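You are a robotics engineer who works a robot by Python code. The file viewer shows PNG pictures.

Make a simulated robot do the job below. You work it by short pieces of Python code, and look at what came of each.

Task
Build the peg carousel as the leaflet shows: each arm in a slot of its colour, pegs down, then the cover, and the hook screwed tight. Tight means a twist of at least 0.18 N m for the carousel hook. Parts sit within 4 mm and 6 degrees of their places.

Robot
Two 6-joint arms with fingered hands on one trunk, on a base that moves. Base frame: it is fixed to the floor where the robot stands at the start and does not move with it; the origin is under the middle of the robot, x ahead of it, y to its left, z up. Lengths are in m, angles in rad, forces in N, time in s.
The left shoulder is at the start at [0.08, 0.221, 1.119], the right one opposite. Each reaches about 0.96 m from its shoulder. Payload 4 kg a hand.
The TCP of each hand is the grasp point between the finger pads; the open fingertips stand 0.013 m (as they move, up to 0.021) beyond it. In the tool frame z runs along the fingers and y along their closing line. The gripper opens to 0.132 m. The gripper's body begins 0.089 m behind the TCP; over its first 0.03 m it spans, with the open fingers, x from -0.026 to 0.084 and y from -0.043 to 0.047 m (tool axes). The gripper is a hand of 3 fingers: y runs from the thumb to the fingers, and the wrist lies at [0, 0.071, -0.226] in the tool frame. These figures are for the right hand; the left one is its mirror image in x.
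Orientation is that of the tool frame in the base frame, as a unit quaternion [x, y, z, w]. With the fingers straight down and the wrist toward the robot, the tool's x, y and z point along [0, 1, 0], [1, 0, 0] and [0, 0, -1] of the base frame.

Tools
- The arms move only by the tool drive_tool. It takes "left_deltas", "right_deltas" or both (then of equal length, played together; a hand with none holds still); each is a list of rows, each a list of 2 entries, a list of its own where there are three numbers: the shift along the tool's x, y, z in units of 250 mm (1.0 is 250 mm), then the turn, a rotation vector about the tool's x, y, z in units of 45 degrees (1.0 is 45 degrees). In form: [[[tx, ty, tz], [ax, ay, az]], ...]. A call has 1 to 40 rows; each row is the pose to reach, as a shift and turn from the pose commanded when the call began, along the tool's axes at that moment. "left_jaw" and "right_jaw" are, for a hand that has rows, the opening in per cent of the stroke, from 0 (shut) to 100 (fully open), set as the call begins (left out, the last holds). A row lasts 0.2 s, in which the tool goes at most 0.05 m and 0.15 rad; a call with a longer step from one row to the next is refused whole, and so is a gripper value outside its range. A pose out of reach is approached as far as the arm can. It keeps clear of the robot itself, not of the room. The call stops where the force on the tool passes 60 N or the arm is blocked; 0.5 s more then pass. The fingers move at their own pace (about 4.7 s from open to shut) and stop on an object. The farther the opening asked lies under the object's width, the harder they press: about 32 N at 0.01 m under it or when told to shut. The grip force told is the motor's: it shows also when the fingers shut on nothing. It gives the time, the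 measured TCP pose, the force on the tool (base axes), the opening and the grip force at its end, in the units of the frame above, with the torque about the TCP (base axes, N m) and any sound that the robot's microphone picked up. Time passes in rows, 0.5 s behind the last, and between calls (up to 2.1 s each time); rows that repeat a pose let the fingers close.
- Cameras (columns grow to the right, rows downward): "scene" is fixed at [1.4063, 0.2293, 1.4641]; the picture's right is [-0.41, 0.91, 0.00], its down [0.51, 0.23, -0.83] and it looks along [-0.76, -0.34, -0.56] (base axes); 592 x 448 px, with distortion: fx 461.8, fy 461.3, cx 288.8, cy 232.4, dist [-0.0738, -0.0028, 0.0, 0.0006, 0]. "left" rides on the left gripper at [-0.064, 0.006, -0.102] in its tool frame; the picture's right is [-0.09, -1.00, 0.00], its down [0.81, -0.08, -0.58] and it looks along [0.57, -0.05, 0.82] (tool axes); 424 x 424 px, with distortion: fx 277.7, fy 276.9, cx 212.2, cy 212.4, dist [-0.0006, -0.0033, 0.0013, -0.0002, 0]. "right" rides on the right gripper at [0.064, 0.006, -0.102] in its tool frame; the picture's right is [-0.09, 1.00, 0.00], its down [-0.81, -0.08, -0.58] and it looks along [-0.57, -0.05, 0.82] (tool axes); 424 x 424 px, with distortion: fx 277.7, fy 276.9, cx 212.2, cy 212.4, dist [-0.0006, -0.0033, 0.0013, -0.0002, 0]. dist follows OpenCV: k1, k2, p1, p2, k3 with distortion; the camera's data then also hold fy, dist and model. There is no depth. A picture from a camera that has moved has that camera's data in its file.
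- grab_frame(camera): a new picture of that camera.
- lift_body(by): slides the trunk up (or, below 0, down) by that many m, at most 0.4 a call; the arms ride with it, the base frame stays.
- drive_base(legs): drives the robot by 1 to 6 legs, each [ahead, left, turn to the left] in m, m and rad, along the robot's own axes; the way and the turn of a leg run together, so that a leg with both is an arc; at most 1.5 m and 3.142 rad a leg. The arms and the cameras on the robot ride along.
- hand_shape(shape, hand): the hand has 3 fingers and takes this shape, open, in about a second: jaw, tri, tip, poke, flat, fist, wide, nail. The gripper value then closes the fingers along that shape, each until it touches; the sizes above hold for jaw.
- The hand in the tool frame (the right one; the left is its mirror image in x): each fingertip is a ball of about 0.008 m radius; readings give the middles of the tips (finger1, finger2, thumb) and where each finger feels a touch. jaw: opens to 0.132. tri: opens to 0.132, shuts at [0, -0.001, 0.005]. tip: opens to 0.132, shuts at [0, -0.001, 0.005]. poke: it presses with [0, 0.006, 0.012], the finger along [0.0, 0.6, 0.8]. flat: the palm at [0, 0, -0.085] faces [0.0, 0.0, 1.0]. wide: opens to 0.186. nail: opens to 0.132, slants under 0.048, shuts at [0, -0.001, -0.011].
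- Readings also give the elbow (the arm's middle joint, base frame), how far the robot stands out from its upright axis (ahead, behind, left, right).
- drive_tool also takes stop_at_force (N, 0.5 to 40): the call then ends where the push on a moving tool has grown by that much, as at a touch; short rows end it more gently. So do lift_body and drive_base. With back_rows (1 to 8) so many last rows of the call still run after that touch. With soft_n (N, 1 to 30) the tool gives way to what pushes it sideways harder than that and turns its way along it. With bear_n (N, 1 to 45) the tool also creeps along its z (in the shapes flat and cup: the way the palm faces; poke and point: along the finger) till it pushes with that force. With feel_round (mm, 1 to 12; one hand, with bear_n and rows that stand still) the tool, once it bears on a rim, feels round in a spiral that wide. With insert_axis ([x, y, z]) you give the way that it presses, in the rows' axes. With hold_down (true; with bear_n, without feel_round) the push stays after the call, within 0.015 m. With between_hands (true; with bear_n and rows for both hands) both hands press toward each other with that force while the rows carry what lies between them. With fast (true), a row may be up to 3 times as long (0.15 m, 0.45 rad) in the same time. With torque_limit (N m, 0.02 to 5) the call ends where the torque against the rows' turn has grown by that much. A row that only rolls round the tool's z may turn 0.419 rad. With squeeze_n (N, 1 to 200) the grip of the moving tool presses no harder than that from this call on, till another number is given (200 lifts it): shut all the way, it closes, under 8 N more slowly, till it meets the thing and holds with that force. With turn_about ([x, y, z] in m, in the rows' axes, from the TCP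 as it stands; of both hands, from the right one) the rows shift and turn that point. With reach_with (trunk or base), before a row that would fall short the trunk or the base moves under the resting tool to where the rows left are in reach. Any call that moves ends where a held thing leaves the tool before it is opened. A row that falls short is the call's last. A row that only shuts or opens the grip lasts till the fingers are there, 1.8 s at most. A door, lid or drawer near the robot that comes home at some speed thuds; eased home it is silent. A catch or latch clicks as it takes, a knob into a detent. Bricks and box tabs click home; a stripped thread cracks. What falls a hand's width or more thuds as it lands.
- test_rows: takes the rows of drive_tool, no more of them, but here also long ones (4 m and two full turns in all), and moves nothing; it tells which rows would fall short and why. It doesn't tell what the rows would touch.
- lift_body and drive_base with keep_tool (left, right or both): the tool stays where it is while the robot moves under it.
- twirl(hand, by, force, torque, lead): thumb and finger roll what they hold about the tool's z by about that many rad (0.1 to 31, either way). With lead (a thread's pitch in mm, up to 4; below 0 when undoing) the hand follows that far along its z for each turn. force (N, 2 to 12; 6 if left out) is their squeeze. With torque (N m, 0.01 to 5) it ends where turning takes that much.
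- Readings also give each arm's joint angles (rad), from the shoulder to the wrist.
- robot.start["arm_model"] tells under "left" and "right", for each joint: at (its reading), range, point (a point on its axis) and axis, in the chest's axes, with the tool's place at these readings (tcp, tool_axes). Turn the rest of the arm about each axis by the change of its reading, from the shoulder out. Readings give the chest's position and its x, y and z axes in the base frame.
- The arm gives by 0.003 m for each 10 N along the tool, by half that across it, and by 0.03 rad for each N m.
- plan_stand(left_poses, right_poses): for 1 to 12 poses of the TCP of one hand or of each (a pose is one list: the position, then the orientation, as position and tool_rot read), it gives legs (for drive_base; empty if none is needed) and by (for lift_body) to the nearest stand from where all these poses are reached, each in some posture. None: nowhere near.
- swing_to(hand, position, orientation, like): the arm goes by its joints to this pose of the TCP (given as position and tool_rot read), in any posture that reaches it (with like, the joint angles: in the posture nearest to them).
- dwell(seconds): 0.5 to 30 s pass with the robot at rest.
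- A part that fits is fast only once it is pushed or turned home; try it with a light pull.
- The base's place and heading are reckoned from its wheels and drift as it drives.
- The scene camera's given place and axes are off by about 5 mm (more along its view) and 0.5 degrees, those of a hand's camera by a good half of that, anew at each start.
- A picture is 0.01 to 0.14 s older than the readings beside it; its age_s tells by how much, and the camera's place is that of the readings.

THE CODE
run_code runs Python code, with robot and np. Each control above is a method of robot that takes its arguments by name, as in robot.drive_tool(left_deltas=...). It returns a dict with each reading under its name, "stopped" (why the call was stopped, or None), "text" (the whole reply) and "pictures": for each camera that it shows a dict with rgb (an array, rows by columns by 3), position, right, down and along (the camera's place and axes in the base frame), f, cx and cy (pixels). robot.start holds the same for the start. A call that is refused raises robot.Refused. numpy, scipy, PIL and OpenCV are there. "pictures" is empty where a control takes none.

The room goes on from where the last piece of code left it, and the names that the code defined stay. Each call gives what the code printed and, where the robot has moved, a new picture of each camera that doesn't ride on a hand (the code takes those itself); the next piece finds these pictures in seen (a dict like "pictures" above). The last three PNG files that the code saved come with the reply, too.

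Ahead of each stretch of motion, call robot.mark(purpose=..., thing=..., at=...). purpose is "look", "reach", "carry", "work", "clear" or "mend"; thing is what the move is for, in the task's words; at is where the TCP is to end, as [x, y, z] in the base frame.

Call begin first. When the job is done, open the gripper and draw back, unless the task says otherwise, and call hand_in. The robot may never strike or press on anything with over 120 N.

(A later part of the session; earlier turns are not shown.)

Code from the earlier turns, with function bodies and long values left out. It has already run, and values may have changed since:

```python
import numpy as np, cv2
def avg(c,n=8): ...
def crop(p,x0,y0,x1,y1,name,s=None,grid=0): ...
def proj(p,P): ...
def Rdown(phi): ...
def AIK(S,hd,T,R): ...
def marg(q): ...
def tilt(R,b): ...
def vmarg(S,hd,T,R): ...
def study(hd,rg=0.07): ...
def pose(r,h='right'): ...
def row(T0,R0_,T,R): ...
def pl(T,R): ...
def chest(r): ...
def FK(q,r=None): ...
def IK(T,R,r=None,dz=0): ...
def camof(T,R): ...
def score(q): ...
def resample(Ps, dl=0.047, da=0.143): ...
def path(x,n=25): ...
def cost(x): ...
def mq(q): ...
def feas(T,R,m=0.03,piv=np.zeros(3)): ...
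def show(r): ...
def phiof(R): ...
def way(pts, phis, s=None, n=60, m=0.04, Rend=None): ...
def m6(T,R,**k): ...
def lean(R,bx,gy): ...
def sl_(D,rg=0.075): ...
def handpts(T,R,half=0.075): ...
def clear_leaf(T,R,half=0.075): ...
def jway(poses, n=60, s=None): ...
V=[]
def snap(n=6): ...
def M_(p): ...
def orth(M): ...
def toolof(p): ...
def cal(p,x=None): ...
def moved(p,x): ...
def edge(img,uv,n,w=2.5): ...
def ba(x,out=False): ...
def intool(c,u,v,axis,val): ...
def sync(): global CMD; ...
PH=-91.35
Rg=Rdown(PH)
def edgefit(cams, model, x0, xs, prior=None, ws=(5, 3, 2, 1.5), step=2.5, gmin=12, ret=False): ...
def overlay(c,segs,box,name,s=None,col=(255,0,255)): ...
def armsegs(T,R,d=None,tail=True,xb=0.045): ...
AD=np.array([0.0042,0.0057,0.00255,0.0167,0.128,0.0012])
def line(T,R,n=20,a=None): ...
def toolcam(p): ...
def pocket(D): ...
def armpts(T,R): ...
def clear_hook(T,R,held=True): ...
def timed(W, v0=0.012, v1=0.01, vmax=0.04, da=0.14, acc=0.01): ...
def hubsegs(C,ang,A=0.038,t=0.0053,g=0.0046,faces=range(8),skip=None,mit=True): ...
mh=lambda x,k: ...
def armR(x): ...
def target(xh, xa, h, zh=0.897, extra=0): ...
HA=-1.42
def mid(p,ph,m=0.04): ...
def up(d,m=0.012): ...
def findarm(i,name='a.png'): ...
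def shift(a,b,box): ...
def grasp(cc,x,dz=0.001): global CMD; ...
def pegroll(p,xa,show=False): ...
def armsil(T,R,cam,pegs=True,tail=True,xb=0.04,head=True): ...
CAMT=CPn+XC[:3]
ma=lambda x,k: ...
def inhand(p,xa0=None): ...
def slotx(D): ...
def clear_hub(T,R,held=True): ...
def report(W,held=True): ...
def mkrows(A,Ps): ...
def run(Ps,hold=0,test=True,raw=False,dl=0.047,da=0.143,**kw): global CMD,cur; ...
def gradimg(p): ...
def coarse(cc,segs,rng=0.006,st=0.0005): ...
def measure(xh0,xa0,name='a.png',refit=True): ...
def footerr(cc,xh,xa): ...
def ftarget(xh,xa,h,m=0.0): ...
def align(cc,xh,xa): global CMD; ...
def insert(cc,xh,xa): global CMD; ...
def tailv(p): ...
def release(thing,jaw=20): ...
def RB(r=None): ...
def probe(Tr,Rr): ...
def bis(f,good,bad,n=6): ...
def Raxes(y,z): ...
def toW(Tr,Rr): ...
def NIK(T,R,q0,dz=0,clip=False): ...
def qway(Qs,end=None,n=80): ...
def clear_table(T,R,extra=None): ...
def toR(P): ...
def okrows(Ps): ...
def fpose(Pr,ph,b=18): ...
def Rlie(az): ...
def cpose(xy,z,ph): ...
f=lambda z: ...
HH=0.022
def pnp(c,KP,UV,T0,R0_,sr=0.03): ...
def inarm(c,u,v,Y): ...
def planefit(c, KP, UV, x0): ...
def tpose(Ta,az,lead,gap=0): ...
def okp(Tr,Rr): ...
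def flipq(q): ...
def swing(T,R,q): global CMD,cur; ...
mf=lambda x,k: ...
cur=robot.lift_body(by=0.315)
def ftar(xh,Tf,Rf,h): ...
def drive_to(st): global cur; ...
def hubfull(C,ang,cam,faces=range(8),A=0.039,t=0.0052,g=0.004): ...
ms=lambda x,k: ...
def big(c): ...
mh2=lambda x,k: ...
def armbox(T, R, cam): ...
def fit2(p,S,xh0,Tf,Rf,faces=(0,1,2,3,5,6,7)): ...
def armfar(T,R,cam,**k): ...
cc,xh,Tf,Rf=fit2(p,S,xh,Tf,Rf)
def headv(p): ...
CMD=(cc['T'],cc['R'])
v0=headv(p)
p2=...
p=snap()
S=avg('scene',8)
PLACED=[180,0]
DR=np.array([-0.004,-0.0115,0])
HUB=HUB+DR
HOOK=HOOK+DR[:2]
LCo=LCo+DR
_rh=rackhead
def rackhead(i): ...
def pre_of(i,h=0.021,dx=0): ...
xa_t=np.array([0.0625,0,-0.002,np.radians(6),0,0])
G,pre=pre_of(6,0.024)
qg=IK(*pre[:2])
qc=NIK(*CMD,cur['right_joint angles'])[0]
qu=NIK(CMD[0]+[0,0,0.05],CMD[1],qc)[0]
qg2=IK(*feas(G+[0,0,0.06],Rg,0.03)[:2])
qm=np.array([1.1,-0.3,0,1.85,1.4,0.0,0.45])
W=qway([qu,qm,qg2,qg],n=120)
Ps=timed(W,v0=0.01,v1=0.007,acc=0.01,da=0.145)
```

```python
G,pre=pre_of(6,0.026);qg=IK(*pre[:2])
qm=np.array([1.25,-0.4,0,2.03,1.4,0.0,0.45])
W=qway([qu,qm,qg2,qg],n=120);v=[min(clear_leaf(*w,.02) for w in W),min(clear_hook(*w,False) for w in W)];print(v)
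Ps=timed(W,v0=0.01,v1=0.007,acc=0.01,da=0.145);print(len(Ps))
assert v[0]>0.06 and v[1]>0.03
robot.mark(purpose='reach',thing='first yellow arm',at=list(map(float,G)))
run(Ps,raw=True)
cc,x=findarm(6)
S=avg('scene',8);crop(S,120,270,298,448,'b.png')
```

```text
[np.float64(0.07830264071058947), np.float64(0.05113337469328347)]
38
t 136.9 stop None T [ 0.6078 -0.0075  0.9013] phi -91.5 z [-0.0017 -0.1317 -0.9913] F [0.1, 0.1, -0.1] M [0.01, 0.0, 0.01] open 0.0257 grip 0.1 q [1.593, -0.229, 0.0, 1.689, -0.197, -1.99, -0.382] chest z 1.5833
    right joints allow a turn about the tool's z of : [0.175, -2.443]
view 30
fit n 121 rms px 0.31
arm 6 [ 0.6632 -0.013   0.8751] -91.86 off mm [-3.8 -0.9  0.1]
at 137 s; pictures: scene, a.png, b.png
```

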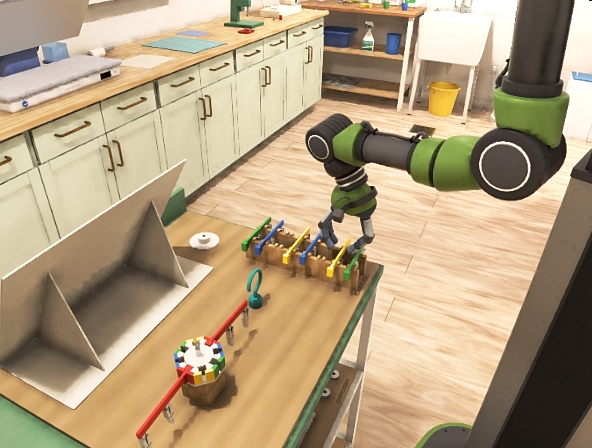

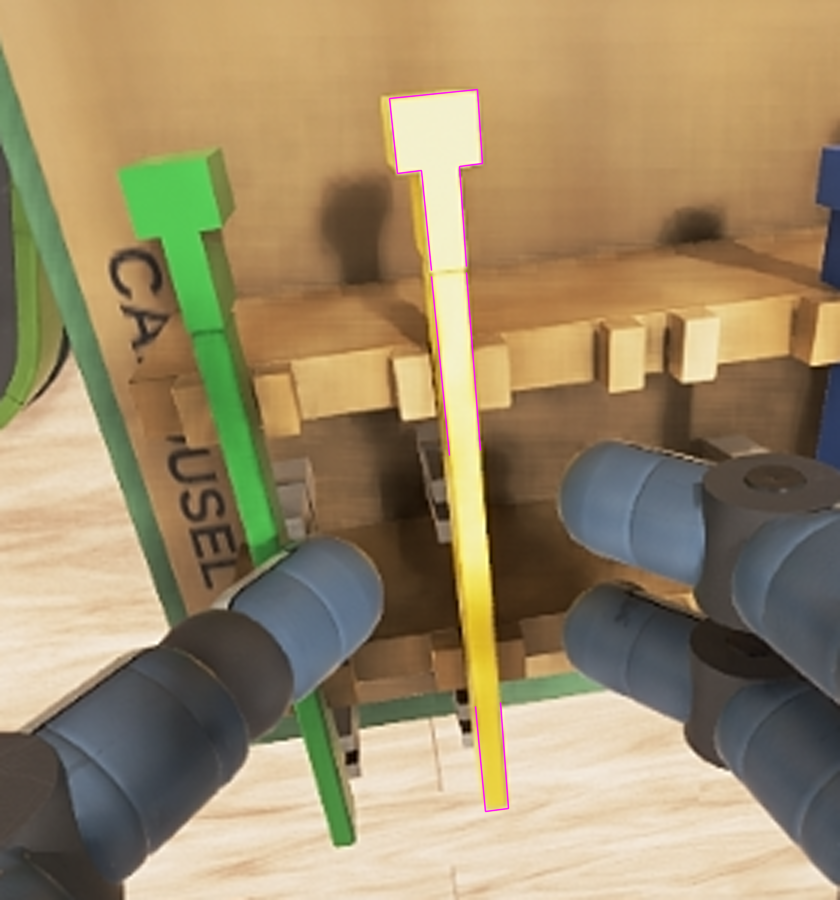

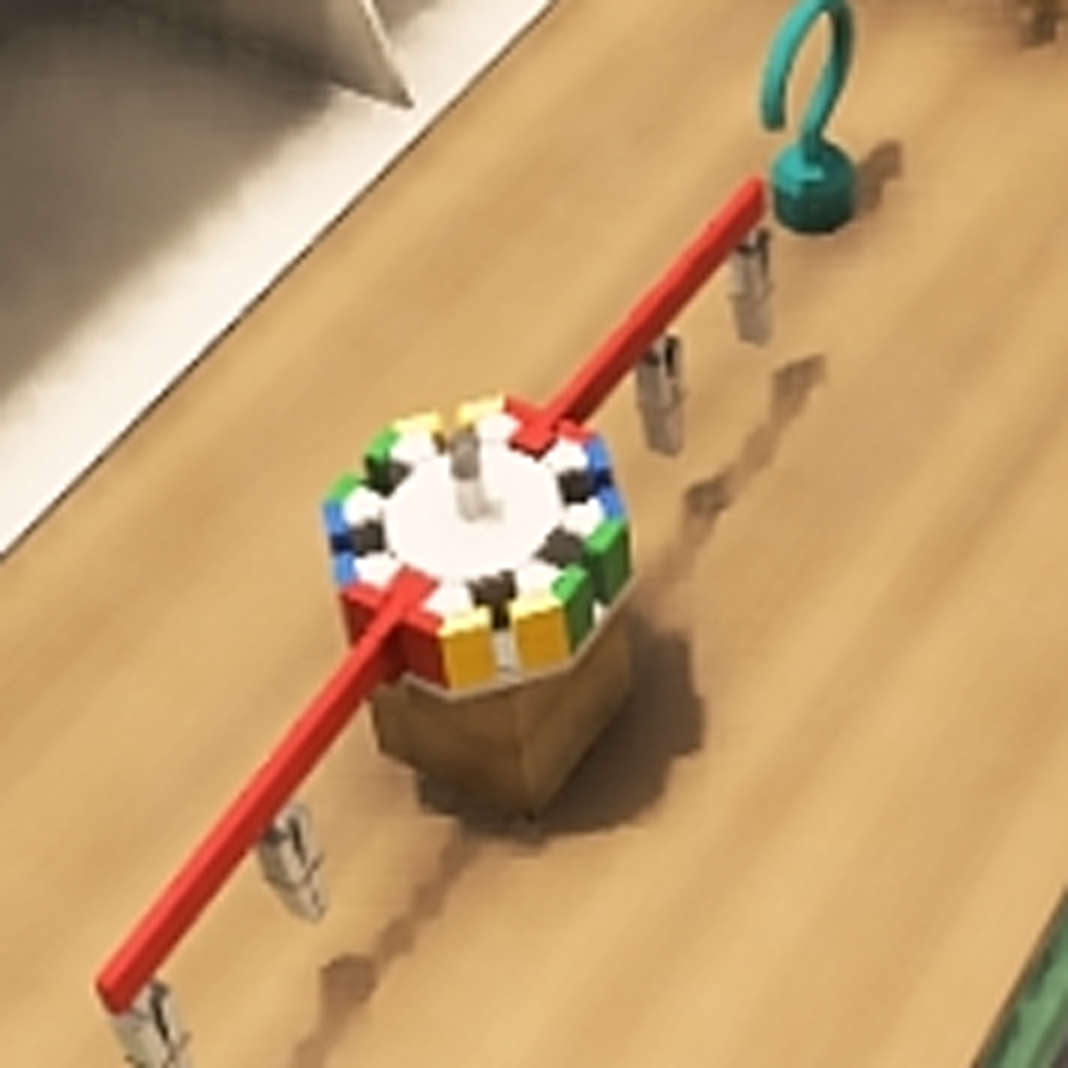

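```python
def grasp(cc,x,dz=-0.0005,g=0.062,jaw=7):
    global CMD
    CMD=(cc['T'],cc['R']);Ra=Rdown(np.degrees(x[3]));G=x[:3]-Ra@np.array([g,-0.0004,0])+[0,0,dz];pv=np.array([0,0,0.0045])
    Ps=[feas(G+[0,0,h],Ra,0.012,pv) for h in (0.022,0.017,0.012,0.0075,0.003,0.0)]
    run([p[:2] for p in Ps],raw=True,stop_at_force=5,right_jaw=jaw)
    if cur['stopped'] and cur['right_position'][2]>G[2]+0.003: raise RuntimeError('stopped high')
    run([CMD],raw=True,right_jaw=0,squeeze_n=20,test=False);print(cur['right_fingertips'])
    assert all(cur.get('right_touch') or [None])
    p=snap();xa=inhand(p);print(xa[:3],np.degrees(xa[3:]));overlay(toolcam(p),ma(xa,0),(120,0,300,320),'c.png',s=3)
    return Ra,xa
def carry_plan(D,xa,Ra):
    G=CMD[0].copy();xh=slotx(D);end=ftarget(xh,xa,0.005,0.012);ph1=-90+HA+D;best=None
    for hh in (0.045,0.06,0.075):
      top=ftarget(xh,xa,hh,0.025)
      for z in (0.985,1.0):
        for dy in (0,-0.04,0.04):
          for f1,f2 in ((0.25,0.75),(0.15,0.6),(0.35,0.85)):
            A=G+[0.01,0,0];B=top[0]
            m1=A+0.36*(B-A);m2=A+0.8*(B-A);m1[2]=m2[2]=z;m1[1]=min(m1[1]+dy*.5,-0.075);m2[1]+=dy
            try: W=jway([feas(G+[0,0,0.03],Ra,0.015)[:2],feas(G+[0.002,0,0.064],Ra,0.02)[:2],mid(m1,PH+f1*(ph1-PH)),mid(m2,PH+f2*(ph1-PH)),top,end],n=50)
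            except Exception as e: continue
            v=[min(clear_leaf(*p,0.012) for p in W),min(clear_hook(*p) for p in W),min(clear_hub(*p) for p in W)]
            n=resample([CMD]+W,0.04,0.14)[1];s=n+1000*(max(0,0.04-v[0])+max(0,0.018-v[1])+max(0,0.014-v[2]))
            if best is None or s<best[0]:best=(s,W,v,n,(hh,z,dy,f1))
    print('plan',np.round(best[2],3),round(best[3],1),best[4]);return best[1],best[2],xh
def carry(D,xa,Ra,thing):
    W,v,xh=carry_plan(D,xa,Ra)
    assert v[0]>0.015 and v[1]>0.012 and v[2]>0.009
    robot.mark(purpose='carry',thing=thing,at=list(map(float,target(xh,xa,-HH,xh[3])[0])))
    run(timed(W,v0=0.012,v1=0.007,acc=0.008,da=0.14),raw=True)
    assert not cur['stopped']
    return measure(xh,None)
Ra,xa=grasp(cc,x)
cc,xh,xa=carry(225,xa,Ra,'first yellow arm')
```

```text
t 138.6 stop None T [ 0.6015 -0.0109  0.8744] phi -91.94 z [-0.0049 -0.0519 -0.9986] F [-0.5, -0.1, 1.0] M [-0.03, -0.01, 0.01] open 0.0092 grip 0.0 q [1.583, -0.15, 0.0, 1.527, -0.216, -1.986, -0.354] chest z 1.5833
    right joints allow a turn about the tool's z of : [0.175, -2.443]
t 139.9 stop None T [ 0.6017 -0.0107  0.8742] phi -91.94 z [-0.0049 -0.0519 -0.9986] F [-0.1, 1.0, -0.1] M [-0.03, 0.01, 0.0] open 0.0026 grip 19.8 q [1.583, -0.152, 0.0, 1.527, -0.216, -1.984, -0.354] chest z 1.5833
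    left_mean force : [0.2, 0.04, 0.08]
    right_mean force : [0.04, -0.3, 0.06]
    right_touch : [[0.0121, 0.0026, 0.0043], [-0.0125, 0.003, 0.0048], [-0.0006, -0.0024, 0.0049]]
    right joints allow a turn about the tool's z of : [0.175, -2.443]
[[0.0122, 0.0076, 0.0052], [-0.0119, 0.0076, 0.0045], [0.0001, -0.0076, 0.0032]]
view 31
fit n 138 rms px 0.25
  first [ 0.0616 -0.     -0.0017] [ 6.62  0.25 -0.04] pegs say (np.float64(0.05904936710726923), np.float64(1.75))
fit n 148 rms px 0.27
[ 0.0616 -0.0001 -0.002 ] [ 6.5299  0.3598 -0.0533]
plan [0.187 0.025 0.014] 31.3 (0.045, 1.0, -0.04, 0.35)
t 147.6 stop None T [ 1.0581 -0.0598  0.9222] phi 133.62 z [-0.0768  0.079  -0.9939] F [-0.2, -0.3, -0.1] M [0.02, -0.01, -0.01] open 0.0028 grip 19.9 q [0.311, 0.058, 0.0, 1.459, -0.101, -0.934, -2.957] chest z 1.5837
    right_touch : [[0.012, 0.0018, 0.0034], [-0.0109, 0.0022, 0.0041], [0.0001, -0.0027, 0.0039]]
    right joints allow a turn about the tool's z of : [2.443, 0.0]
view 32
fit n 57 rms px 0.13
fit n 136 rms px 0.32
  first [ 0.0617  0.0005 -0.002 ] [ 3.66 -0.05  0.76] pegs say (np.float64(0.035008893190835506), np.float64(6.0))
fit n 148 rms px 0.37
hub [ 0.986  -0.1234  0.898 ] 403.37 arm [ 0.0617  0.0005 -0.002 ] [ 3.74 -0.07  0.77] foot err mm (in, side, down) [-5.04 -1.73 -4.99] ang [-2.5   0.    0.62]
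at 148 s; pictures: scene, c.png, a.png
```

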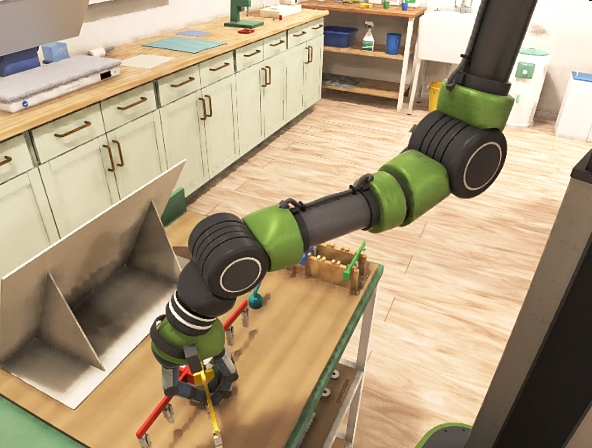

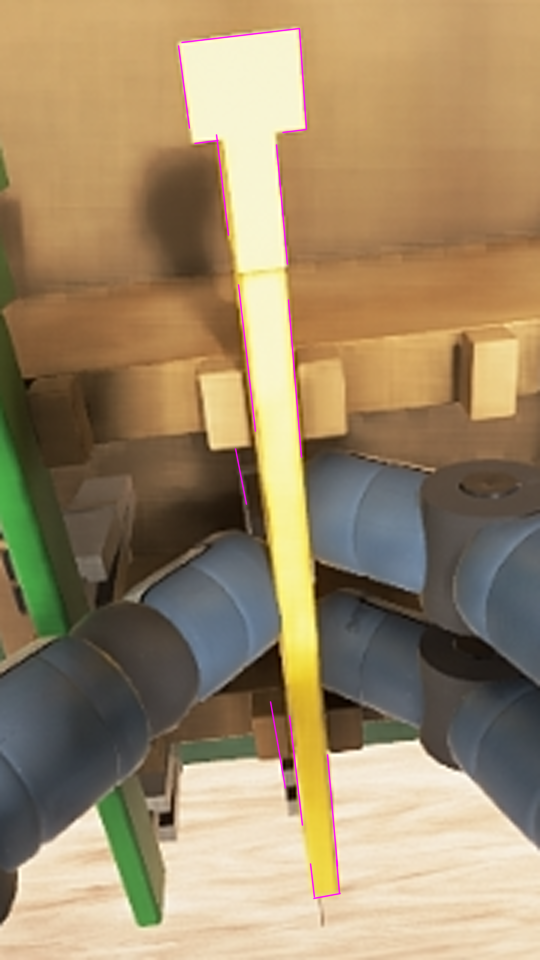

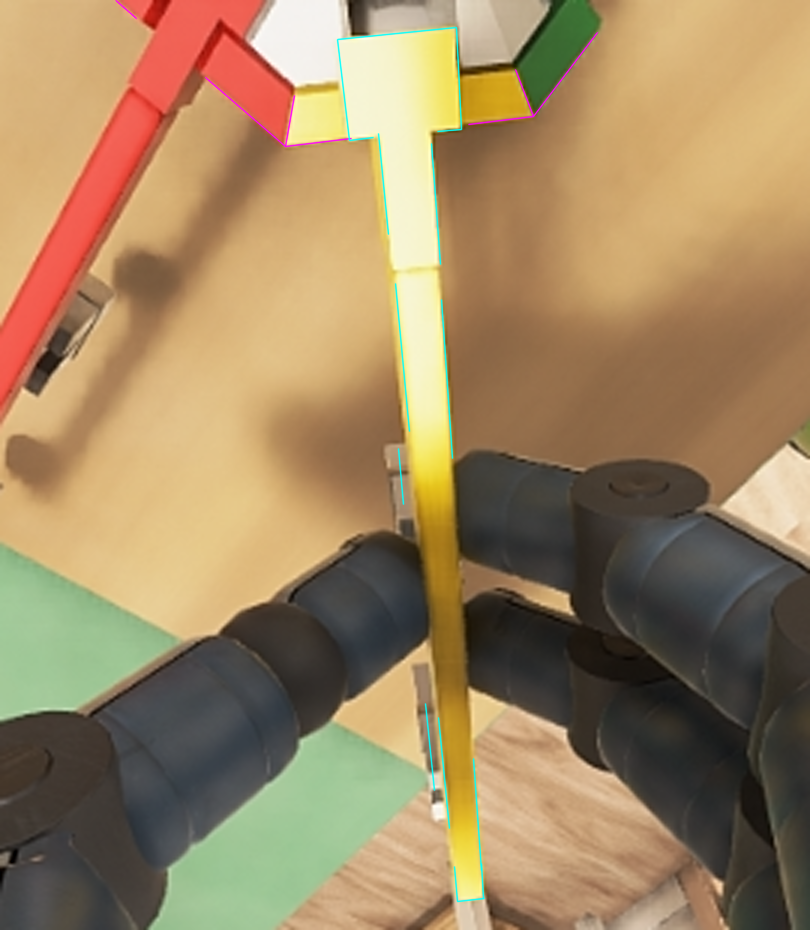

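```python
def armone(T,R,pegs=True):
    hl,hw,nw,nl,L,bz=AD
    S=[[(hl,-hw,0),(hl,hw,0)],[(hl,hw,0),(-hl,hw,0)],[(-hl,hw,0),(-hl,nw,0)],[(-hl,nw,0),(-nl,nw,0)],[(-nl-.003,nw-.0001,bz),(-0.042,nw-.0001,bz)],[(-0.092,nw-.0001,bz),(-L,nw-.0001,bz)],[(-L,-nw,bz),(-L,nw,bz)],[(-0.121,-nw+.0001,bz),(-L,-nw+.0001,bz)]]
    c=R.T@(CAMT-T);zh_=HH if -c[1]>hw else 0
    S+=[[(hl,-hw,zh_),(-hl,-hw,zh_)]]
    if pegs:S+=[[(-0.1195,-0.0047,0.022),(-0.1195,-0.0047,0.055)],[(-0.0595,-0.0047,0.025),(-0.0595,-0.0047,0.055)]]*2
    return list(np.array(S)@R.T+T)
ma=lambda x,k:armone(x[:3],armR(x))
def inhand(p,xa0=None):
    ct=toolcam(p)
    if xa0 is None:
        xa0=edgefit([ct],lambda x,k:armone(x[:3],armR(x),False),[GX,0,-0.0015,np.radians(6.5),0,0],[.005,.005,.001,.003,.015,.05],ws=(6,4,2,1.5))
        if cur['right_position'][0]<0.8: return xa0
        pr=pegroll(p,xa0);print('  pegs say',pr);xa0[3]=np.radians(pr[1])
    return edgefit([ct],ma,xa0,[.005,.005,.001,.02,.015,.05],ws=(2,1.5,1.2))
GX=0.062
def remeasure(p,xh):
    cc=cal(p);xa=inhand(p);print(xa[:3],np.degrees(xa[3:]),footerr(cc,xh,xa)*1000)
    overlay(toolcam(p),ma(xa,0),(160,0,260,310),'c.png',s=4);return xa
xa=remeasure(V[-1],xh)
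assert 5<np.degrees(xa[3])<8.5
cc,xh,xa=align(cc,xh,xa)
def insert(cc,xh,xa):
    global CMD
    CMD=(cc['T'],cc['R'])
    run([ftarget(xh,xa,h) for h in (0.0005,-0.002,-0.0055,-0.0105,-0.0155,-0.02,-0.0235)],raw=True,stop_at_force=3)
    p=snap();crop(p,120,0,300,120,'a.png',s=6)
    S=avg('scene',8);crop(S,140,305,260,425,'b.png',grid=10)
    c2=cal(p);print('went down',cc['T'][2]-c2['T'][2],'tail shift px',tailv(p)-tailv(cc))
insert(cc,xh,xa)
```

```text
fit n 86 rms px 0.26
  pegs say (np.float64(0.03452857187206302), np.float64(6.25))
fit n 130 rms px 0.28
[ 0.0617  0.0006 -0.0008] [ 6.1594 -0.5759  0.7606] [-5.22   -2.4786 -3.8186]
t 148.3 stop None T [ 1.0516 -0.0596  0.9205] phi 133.96 z [-0.0851  0.0776 -0.9933] F [-0.9, -0.3, 0.6] M [-0.01, -0.02, -0.03] open 0.0028 grip 19.3 q [0.316, 0.051, 0.0, 1.461, -0.099, -0.93, -2.972] chest z 1.5837
    right_touch : [[0.0119, 0.0017, 0.0043], [-0.0107, 0.0022, 0.0042], [-0.0002, -0.0029, 0.004]]
    right joints allow a turn about the tool's z of : [2.443, 0.0]
view 33
fit n 65 rms px 0.14
fit n 134 rms px 0.26
hub [ 0.9859 -0.1237  0.8983] 403.33 arm [ 0.0617  0.0005 -0.0013] [ 6.33 -0.34  0.7 ] foot err mm (in, side, down) [-0.46  0.26 -1.81] ang [-0.22  0.21  0.11]
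t 150.1 stop None T [ 1.0524 -0.0604  0.8945] phi 133.87 z [-0.074   0.0714 -0.9947] F [-0.8, 0.9, 0.8] M [-0.03, 0.04, 0.0] open 0.0028 grip 20.3 q [0.319, 0.059, 0.0, 1.375, -0.101, -0.843, -2.965] chest z 1.5837
    right_touch : [[0.0123, 0.0014, 0.0042], [-0.0107, 0.0023, 0.0041], [-0.0003, -0.003, 0.0039]]
    right joints allow a turn about the tool's z of : [5.934, 0.0]
view 34
went down 0.024639354914899658 tail shift px -0.1092010336541307
at 150 s; pictures: scene, c.png, a.png, b.png
```

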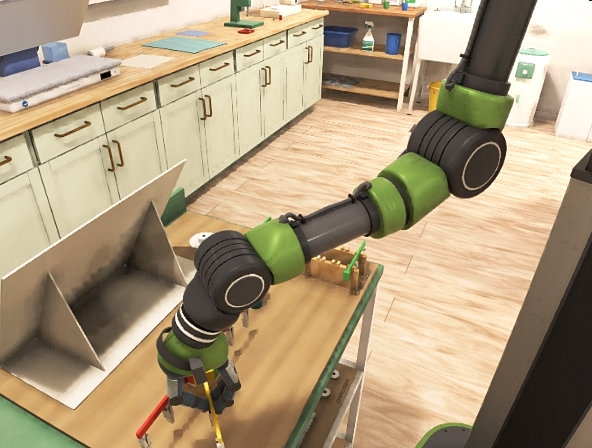

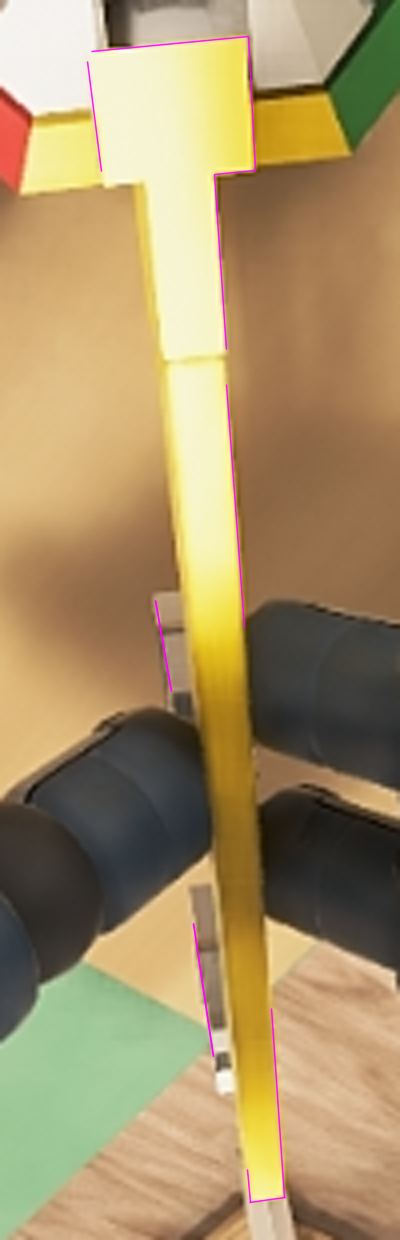

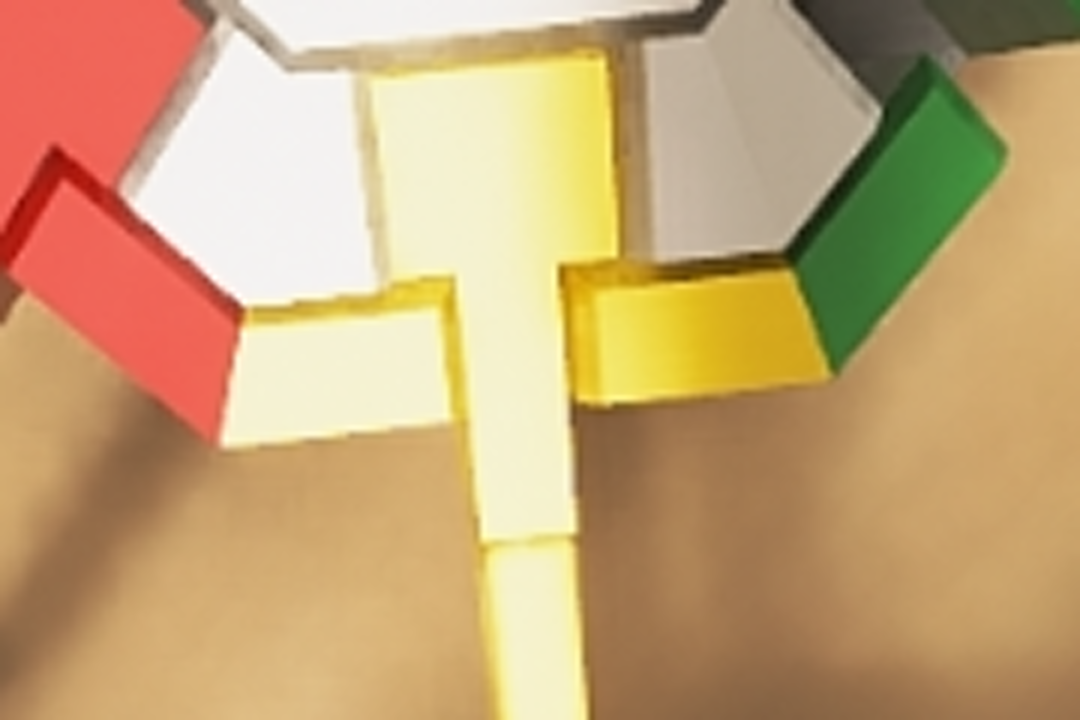

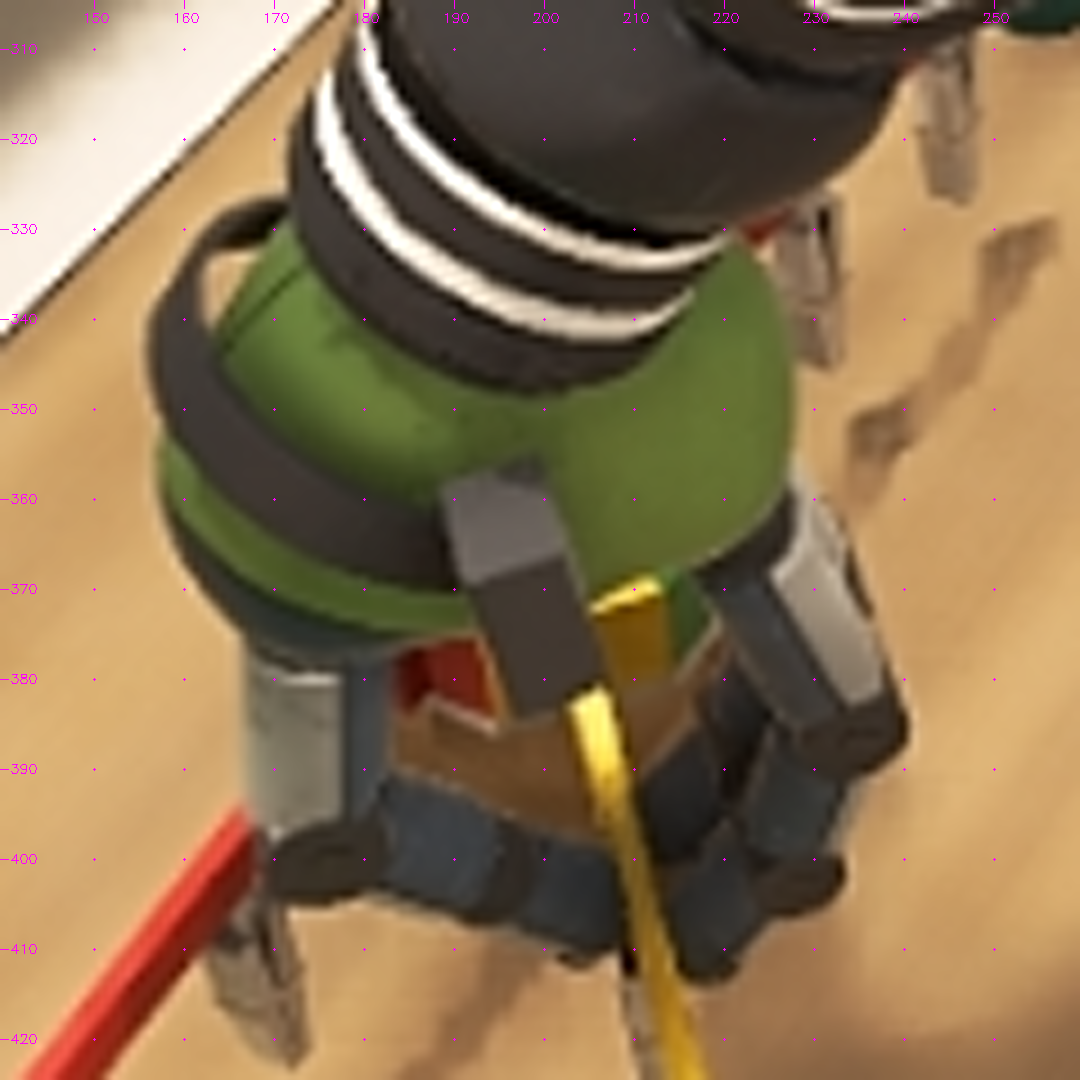

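```python
DR+=np.array([-0.003,-0.0005,0]);HUB=np.array([0.9945,-0.1095,0.8974])+DR;HOOK=HOOK+[-0.003,0];HA=-1.6;PH=-91.6;Rg=Rdown(PH)
def slotx(D):
    a=np.radians(D+35);return np.array([HUB[0]+0.0027*np.cos(a),HUB[1]+0.0027*np.sin(a),np.radians(180+HA+D),HUB[2]])
def goto_pick(i,D,thing,dx=0):
    sync();G,pre=pre_of(i,0.026,dx);A=CMD[0].copy();ph0=-90+HA+D;best=None
    for z in (0.945,0.96,0.98):
      for f1,f2 in ((0.3,0.85),(0.2,0.7),(0.45,0.95)):
        m1=A+0.25*(G-A);m2=A+0.78*(G-A);m1[2]=z;m2[2]=min(z,0.94);m2[1]=min(m2[1],-0.05);m1[1]=min(m1[1],-0.085)
        try:W=jway([up(0.035),mid(m1,ph0+f1*(PH-ph0)),mid(m2,ph0+f2*(PH-ph0)),pre[:2]],n=50)
        except Exception as e:continue
        v=[min(clear_leaf(*p,0.02) for p in W),min(clear_hook(*p,False) for p in W),min(clear_hub(*p,False) for p in W if p[0][2]>A[2]+0.034 or np.linalg.norm((p[0]-A)[:2])>0.004)]
        n=resample([CMD]+W,0.04,0.14)[1];s=n+1000*(max(0,0.04-v[0])+max(0,0.022-v[1])+max(0,0.016-v[2]))
        if best is None or s<best[0]:best=(s,W,v,n)
    s,W,v,n=best;print('plan',np.round(v,3),n);assert v[0]>0.012 and v[1]>0.015 and v[2]>0.008
    robot.mark(purpose='reach',thing=thing,at=list(map(float,G)))
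    run(timed(W,v0=0.01,v1=0.008,acc=0.009),raw=True)
    S=avg('scene',6);crop(S,100,250,298,448,'b.png')
release('first yellow arm');PLACED.append(225)
goto_pick(3,225,'second yellow arm')
cc,x=findarm(3)
```

```text
t 151.5 stop None T [ 1.0522 -0.0593  0.894 ] phi 133.87 z [-0.074   0.0714 -0.9947] F [-0.3, -0.5, -0.5] M [0.0, 0.0, -0.03] open 0.0273 grip 0.1 q [0.319, 0.059, 0.0, 1.374, -0.101, -0.843, -2.965] chest z 1.5837
    left_mean force : [-0.1, 0.05, -0.06]
    right_mean force : [0.1, 0.21, 0.2]
    right joints allow a turn about the tool's z of : [5.934, 0.0]
[[0.0121, 0.021, 0.005], [-0.0114, 0.021, 0.004], [0.0003, -0.0215, 0.0046]]
plan [0.141 0.029 0.016] 29.466802186129883
t 158.6 stop None T [ 0.5995 -0.1179  0.9029] phi -91.24 z [-0.0096 -0.1456 -0.9893] F [-0.1, -0.3, -1.0] M [0.01, -0.02, 0.0] open 0.0278 grip 0.1 q [1.506, 0.04, 0.0, 1.422, -0.154, -1.991, -0.288] chest z 1.585
    right joints allow a turn about the tool's z of : [3.316, -2.618]
view 35
fit n 123 rms px 0.37
arm 3 [ 0.6587 -0.1131  0.8751] -91.88 off mm [-2.7  3.6  0.1]
at 159 s; pictures: scene, b.png, a.png
```

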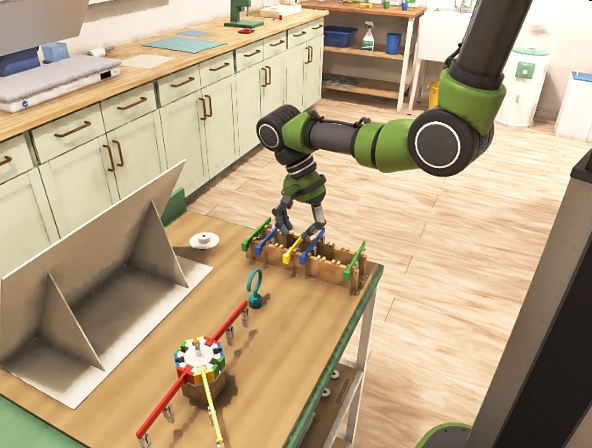

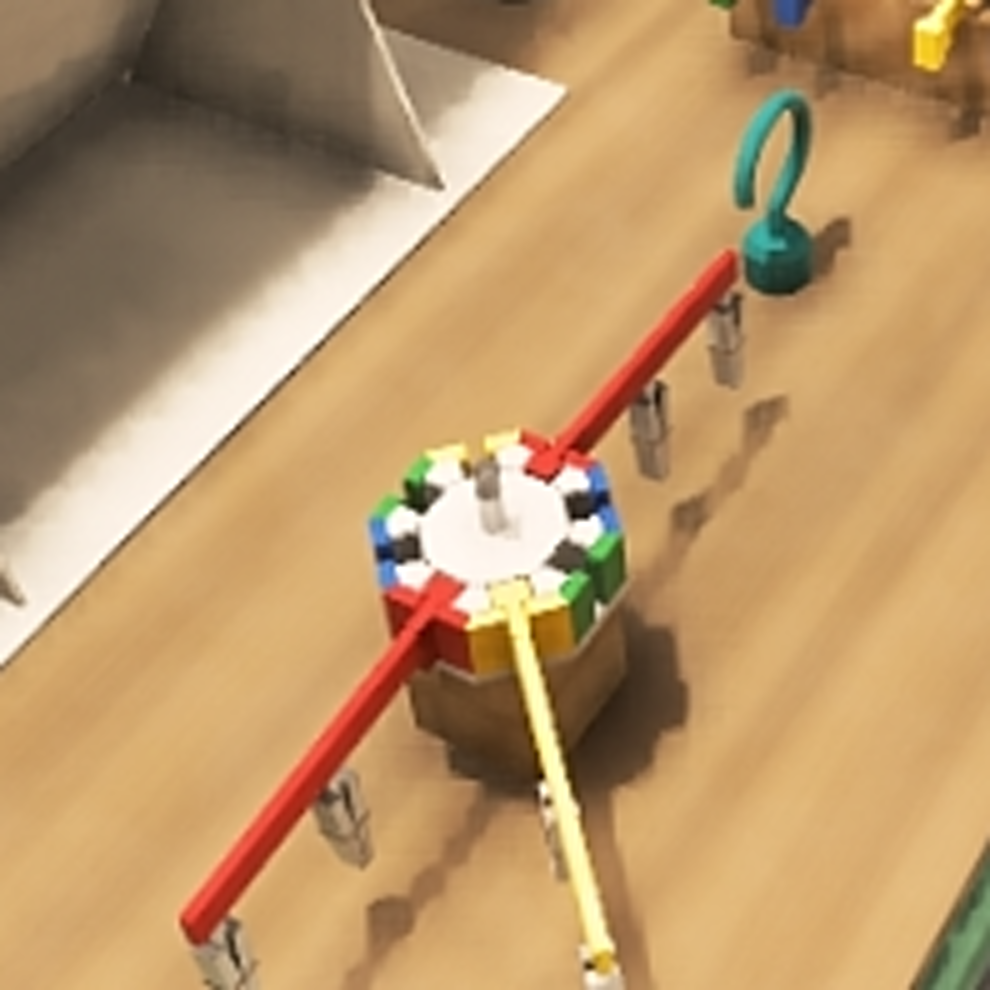

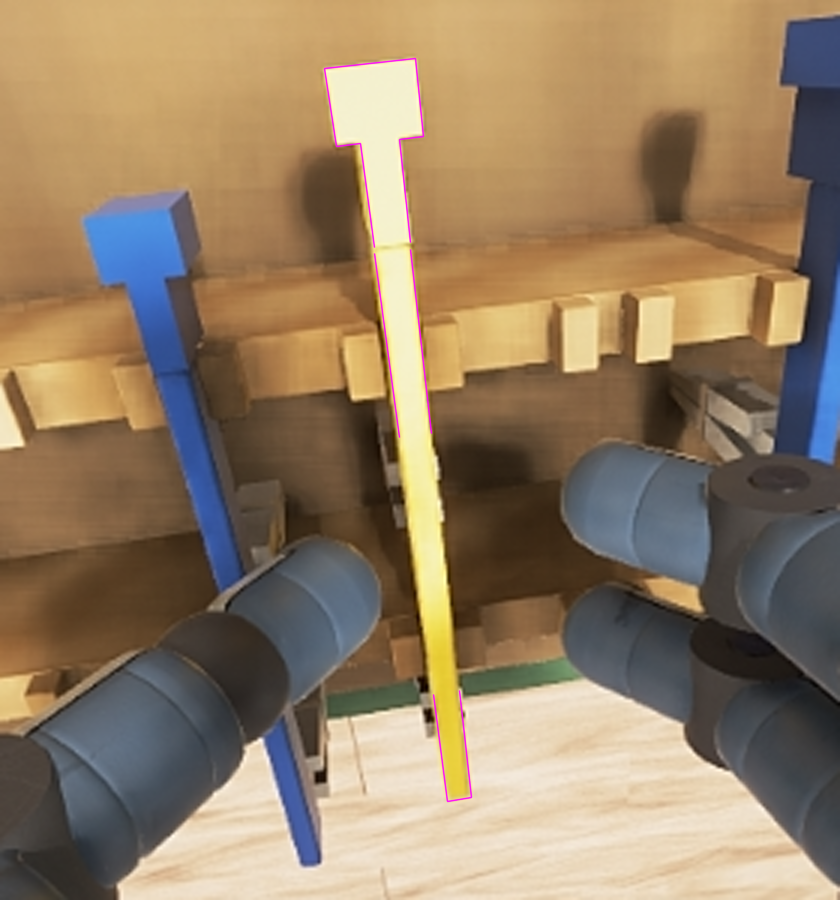

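```python
Ra,xa=grasp(cc,x)
cc,xh,xa=carry(45,xa,Ra,'second yellow arm')
```

```text
t 160.4 stop None T [ 0.5977 -0.1121  0.8744] phi -91.84 z [ 0.0037 -0.0201 -0.9998] F [1.4, -0.6, -0.5] M [-0.01, -0.01, -0.03] open 0.0096 grip 0.0 q [1.503, 0.14, 0.0, 1.199, -0.168, -1.997, -0.267] chest z 1.585
    right joints allow a turn about the tool's z of : [3.316, -2.793]
t 161.4 stop None T [ 0.5975 -0.1123  0.8744] phi -91.83 z [ 0.0017 -0.02   -0.9998] F [-0.2, 0.3, 0.2] M [0.01, 0.01, 0.02] open 0.002 grip 20.3 q [1.503, 0.141, 0.0, 1.197, -0.168, -1.995, -0.267] chest z 1.585
    left_mean force : [-0.09, -0.06, -0.15]
    right_mean force : [0.24, 0.09, -0.15]
    right_touch : [[0.0122, 0.0024, 0.0043], [-0.0112, 0.0032, 0.005], [-0.0006, -0.0015, 0.0038]]
    right joints allow a turn about the tool's z of : [3.316, -2.793]
[[0.0113, 0.0093, 0.0045], [-0.012, 0.0088, 0.0052], [-0.0001, -0.0077, 0.0036]]
view 36
fit n 90 rms px 0.26
[ 0.0624  0.0012 -0.0001] [ 6.1802 -0.9427  0.4129]
plan [0.076 0.031 0.012] 12.7 (0.045, 1.0, 0.04, 0.25)
t 165.2 stop None T [ 0.9224 -0.1823  0.9257] phi -46.43 z [ 0.0941 -0.0741 -0.9928] F [0.0, -0.5, 0.2] M [-0.02, -0.02, -0.02] open 0.002 grip 19.8 q [0.717, 0.346, 0.0, 1.086, -0.14, -1.995, -0.286] chest z 1.5834
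    right_touch : [[0.0114, 0.0025, 0.0043], [-0.0115, 0.0027, 0.0041], [-0.0007, -0.0023, 0.0042]]
    right joints allow a turn about the tool's z of : [3.316, -2.618]
view 37
fit n 68 rms px 0.17
fit n 65 rms px 0.27
  pegs say (np.float64(0.03191439310778472), np.float64(5.5))
fit n 109 rms px 0.26
hub [ 0.9867 -0.1188  0.8976] 223.34 arm [ 0.0625  0.0008 -0.0012] [ 5.33 -0.39  0.16] foot err mm (in, side, down) [ 0.66  2.61 -8.24] ang [-1.33  0.55 -0.19]
at 165 s; pictures: scene, c.png, a.png
```

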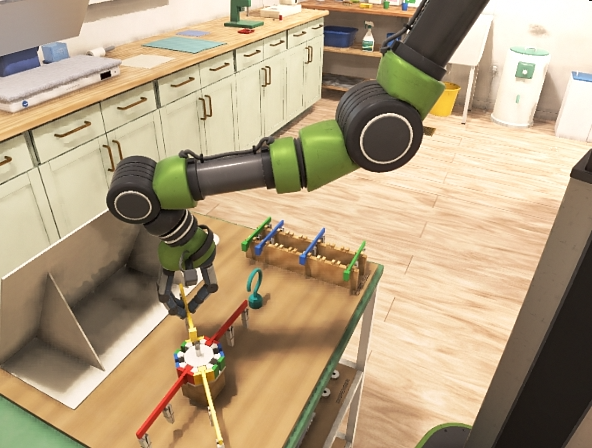

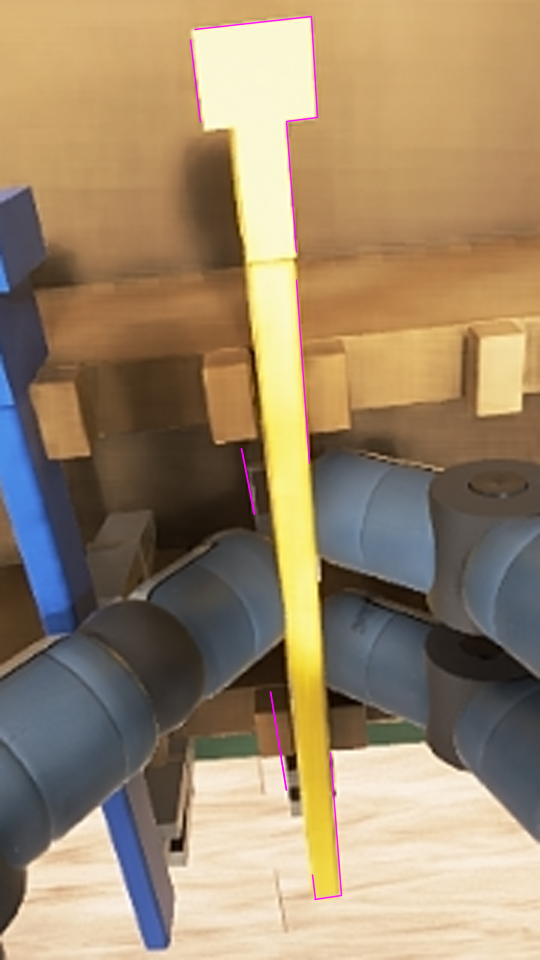

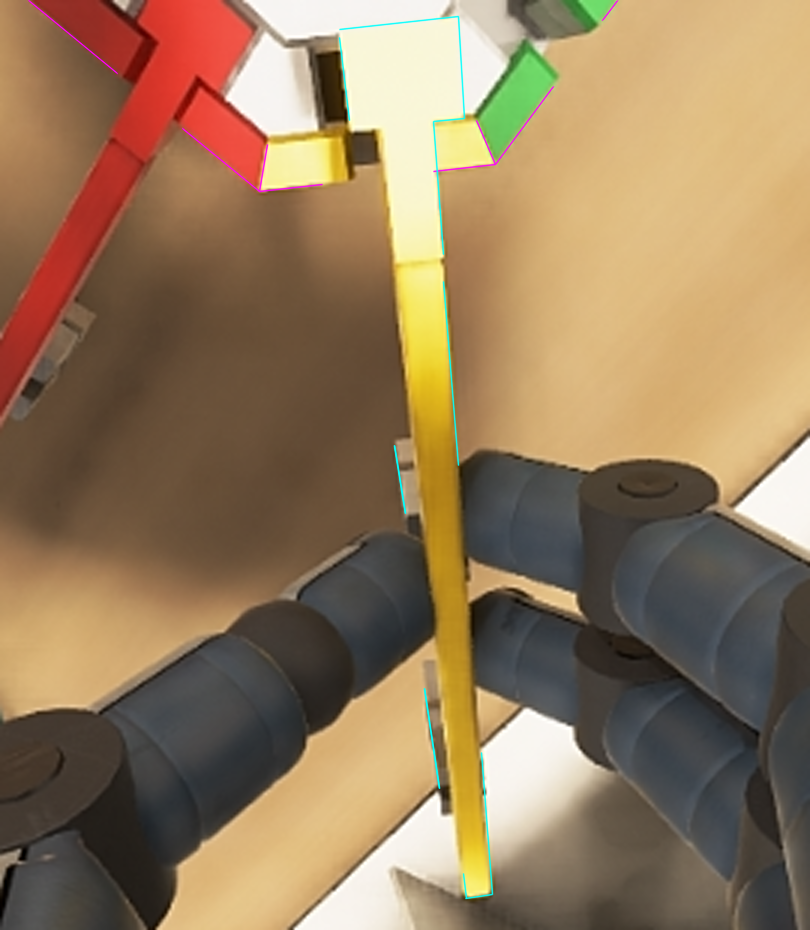

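```python
cc,xh,xa=align(cc,xh,xa)
insert(cc,xh,xa)
```

```text
t 166.1 stop None T [ 0.9206 -0.1808  0.9189] phi -46.28 z [ 0.0657 -0.0619 -0.9959] F [0.5, -0.2, -0.2] M [0.0, 0.04, 0.0] open 0.002 grip 19.6 q [0.71, 0.361, 0.0, 1.04, -0.154, -1.99, -0.276] chest z 1.5834
    right_touch : [[0.012, 0.0024, 0.0034], [-0.0109, 0.0027, 0.0043], [0.0001, -0.0025, 0.0043]]
    right joints allow a turn about the tool's z of : [3.316, -2.618]
view 38
fit n 64 rms px 0.13
fit n 120 rms px 0.25
hub [ 0.9865 -0.1186  0.8981] 223.32 arm [ 0.0624  0.0008 -0.0014] [ 5.26 -0.27  0.17] foot err mm (in, side, down) [-0.15 -1.04 -1.34] ang [ 0.24 -0.   -0.14]
t 166.6 stop None T [ 0.9215 -0.1807  0.9195] phi -46.29 z [ 0.0676 -0.0611 -0.9958] F [-0.8, -0.3, 0.0] M [0.02, 0.03, 0.01] open 0.0025 grip 19.8 q [0.71, 0.367, 0.0, 1.035, -0.152, -1.988, -0.276] chest z 1.5834
    right_touch : [[0.0116, 0.0029, 0.0035], [-0.0113, 0.0034, 0.0043], [0.0001, -0.0013, 0.0035]]
    right joints allow a turn about the tool's z of : [3.316, -2.618]
view 39
fit n 63 rms px 0.15
fit n 121 rms px 0.25
hub [ 0.9863 -0.1186  0.8971] 223.38 arm [ 0.0624  0.0011 -0.0017] [ 4.97 -0.46  0.6 ] foot err mm (in, side, down) [-0.37  0.48 -1.91] ang [-0.13 -0.23  0.3 ]
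t 168.4 stop None T [ 0.9223 -0.1827  0.8943] phi -46.45 z [ 0.0723 -0.0571 -0.9957] F [-0.5, -0.1, 0.2] M [0.04, -0.02, 0.0] open 0.0025 grip 20.4 q [0.716, 0.401, 0.0, 0.904, -0.141, -1.892, -0.267] chest z 1.5834
    right_touch : [[0.0123, 0.0028, 0.0045], [-0.0115, 0.0033, 0.0034], [-0.0003, -0.0024, 0.0031]]
    right joints allow a turn about the tool's z of : [3.316, -2.618]
view 40
went down 0.02563213257632635 tail shift px -1.0966072701855296
at 168 s; pictures: scene, a.png, b.png
```

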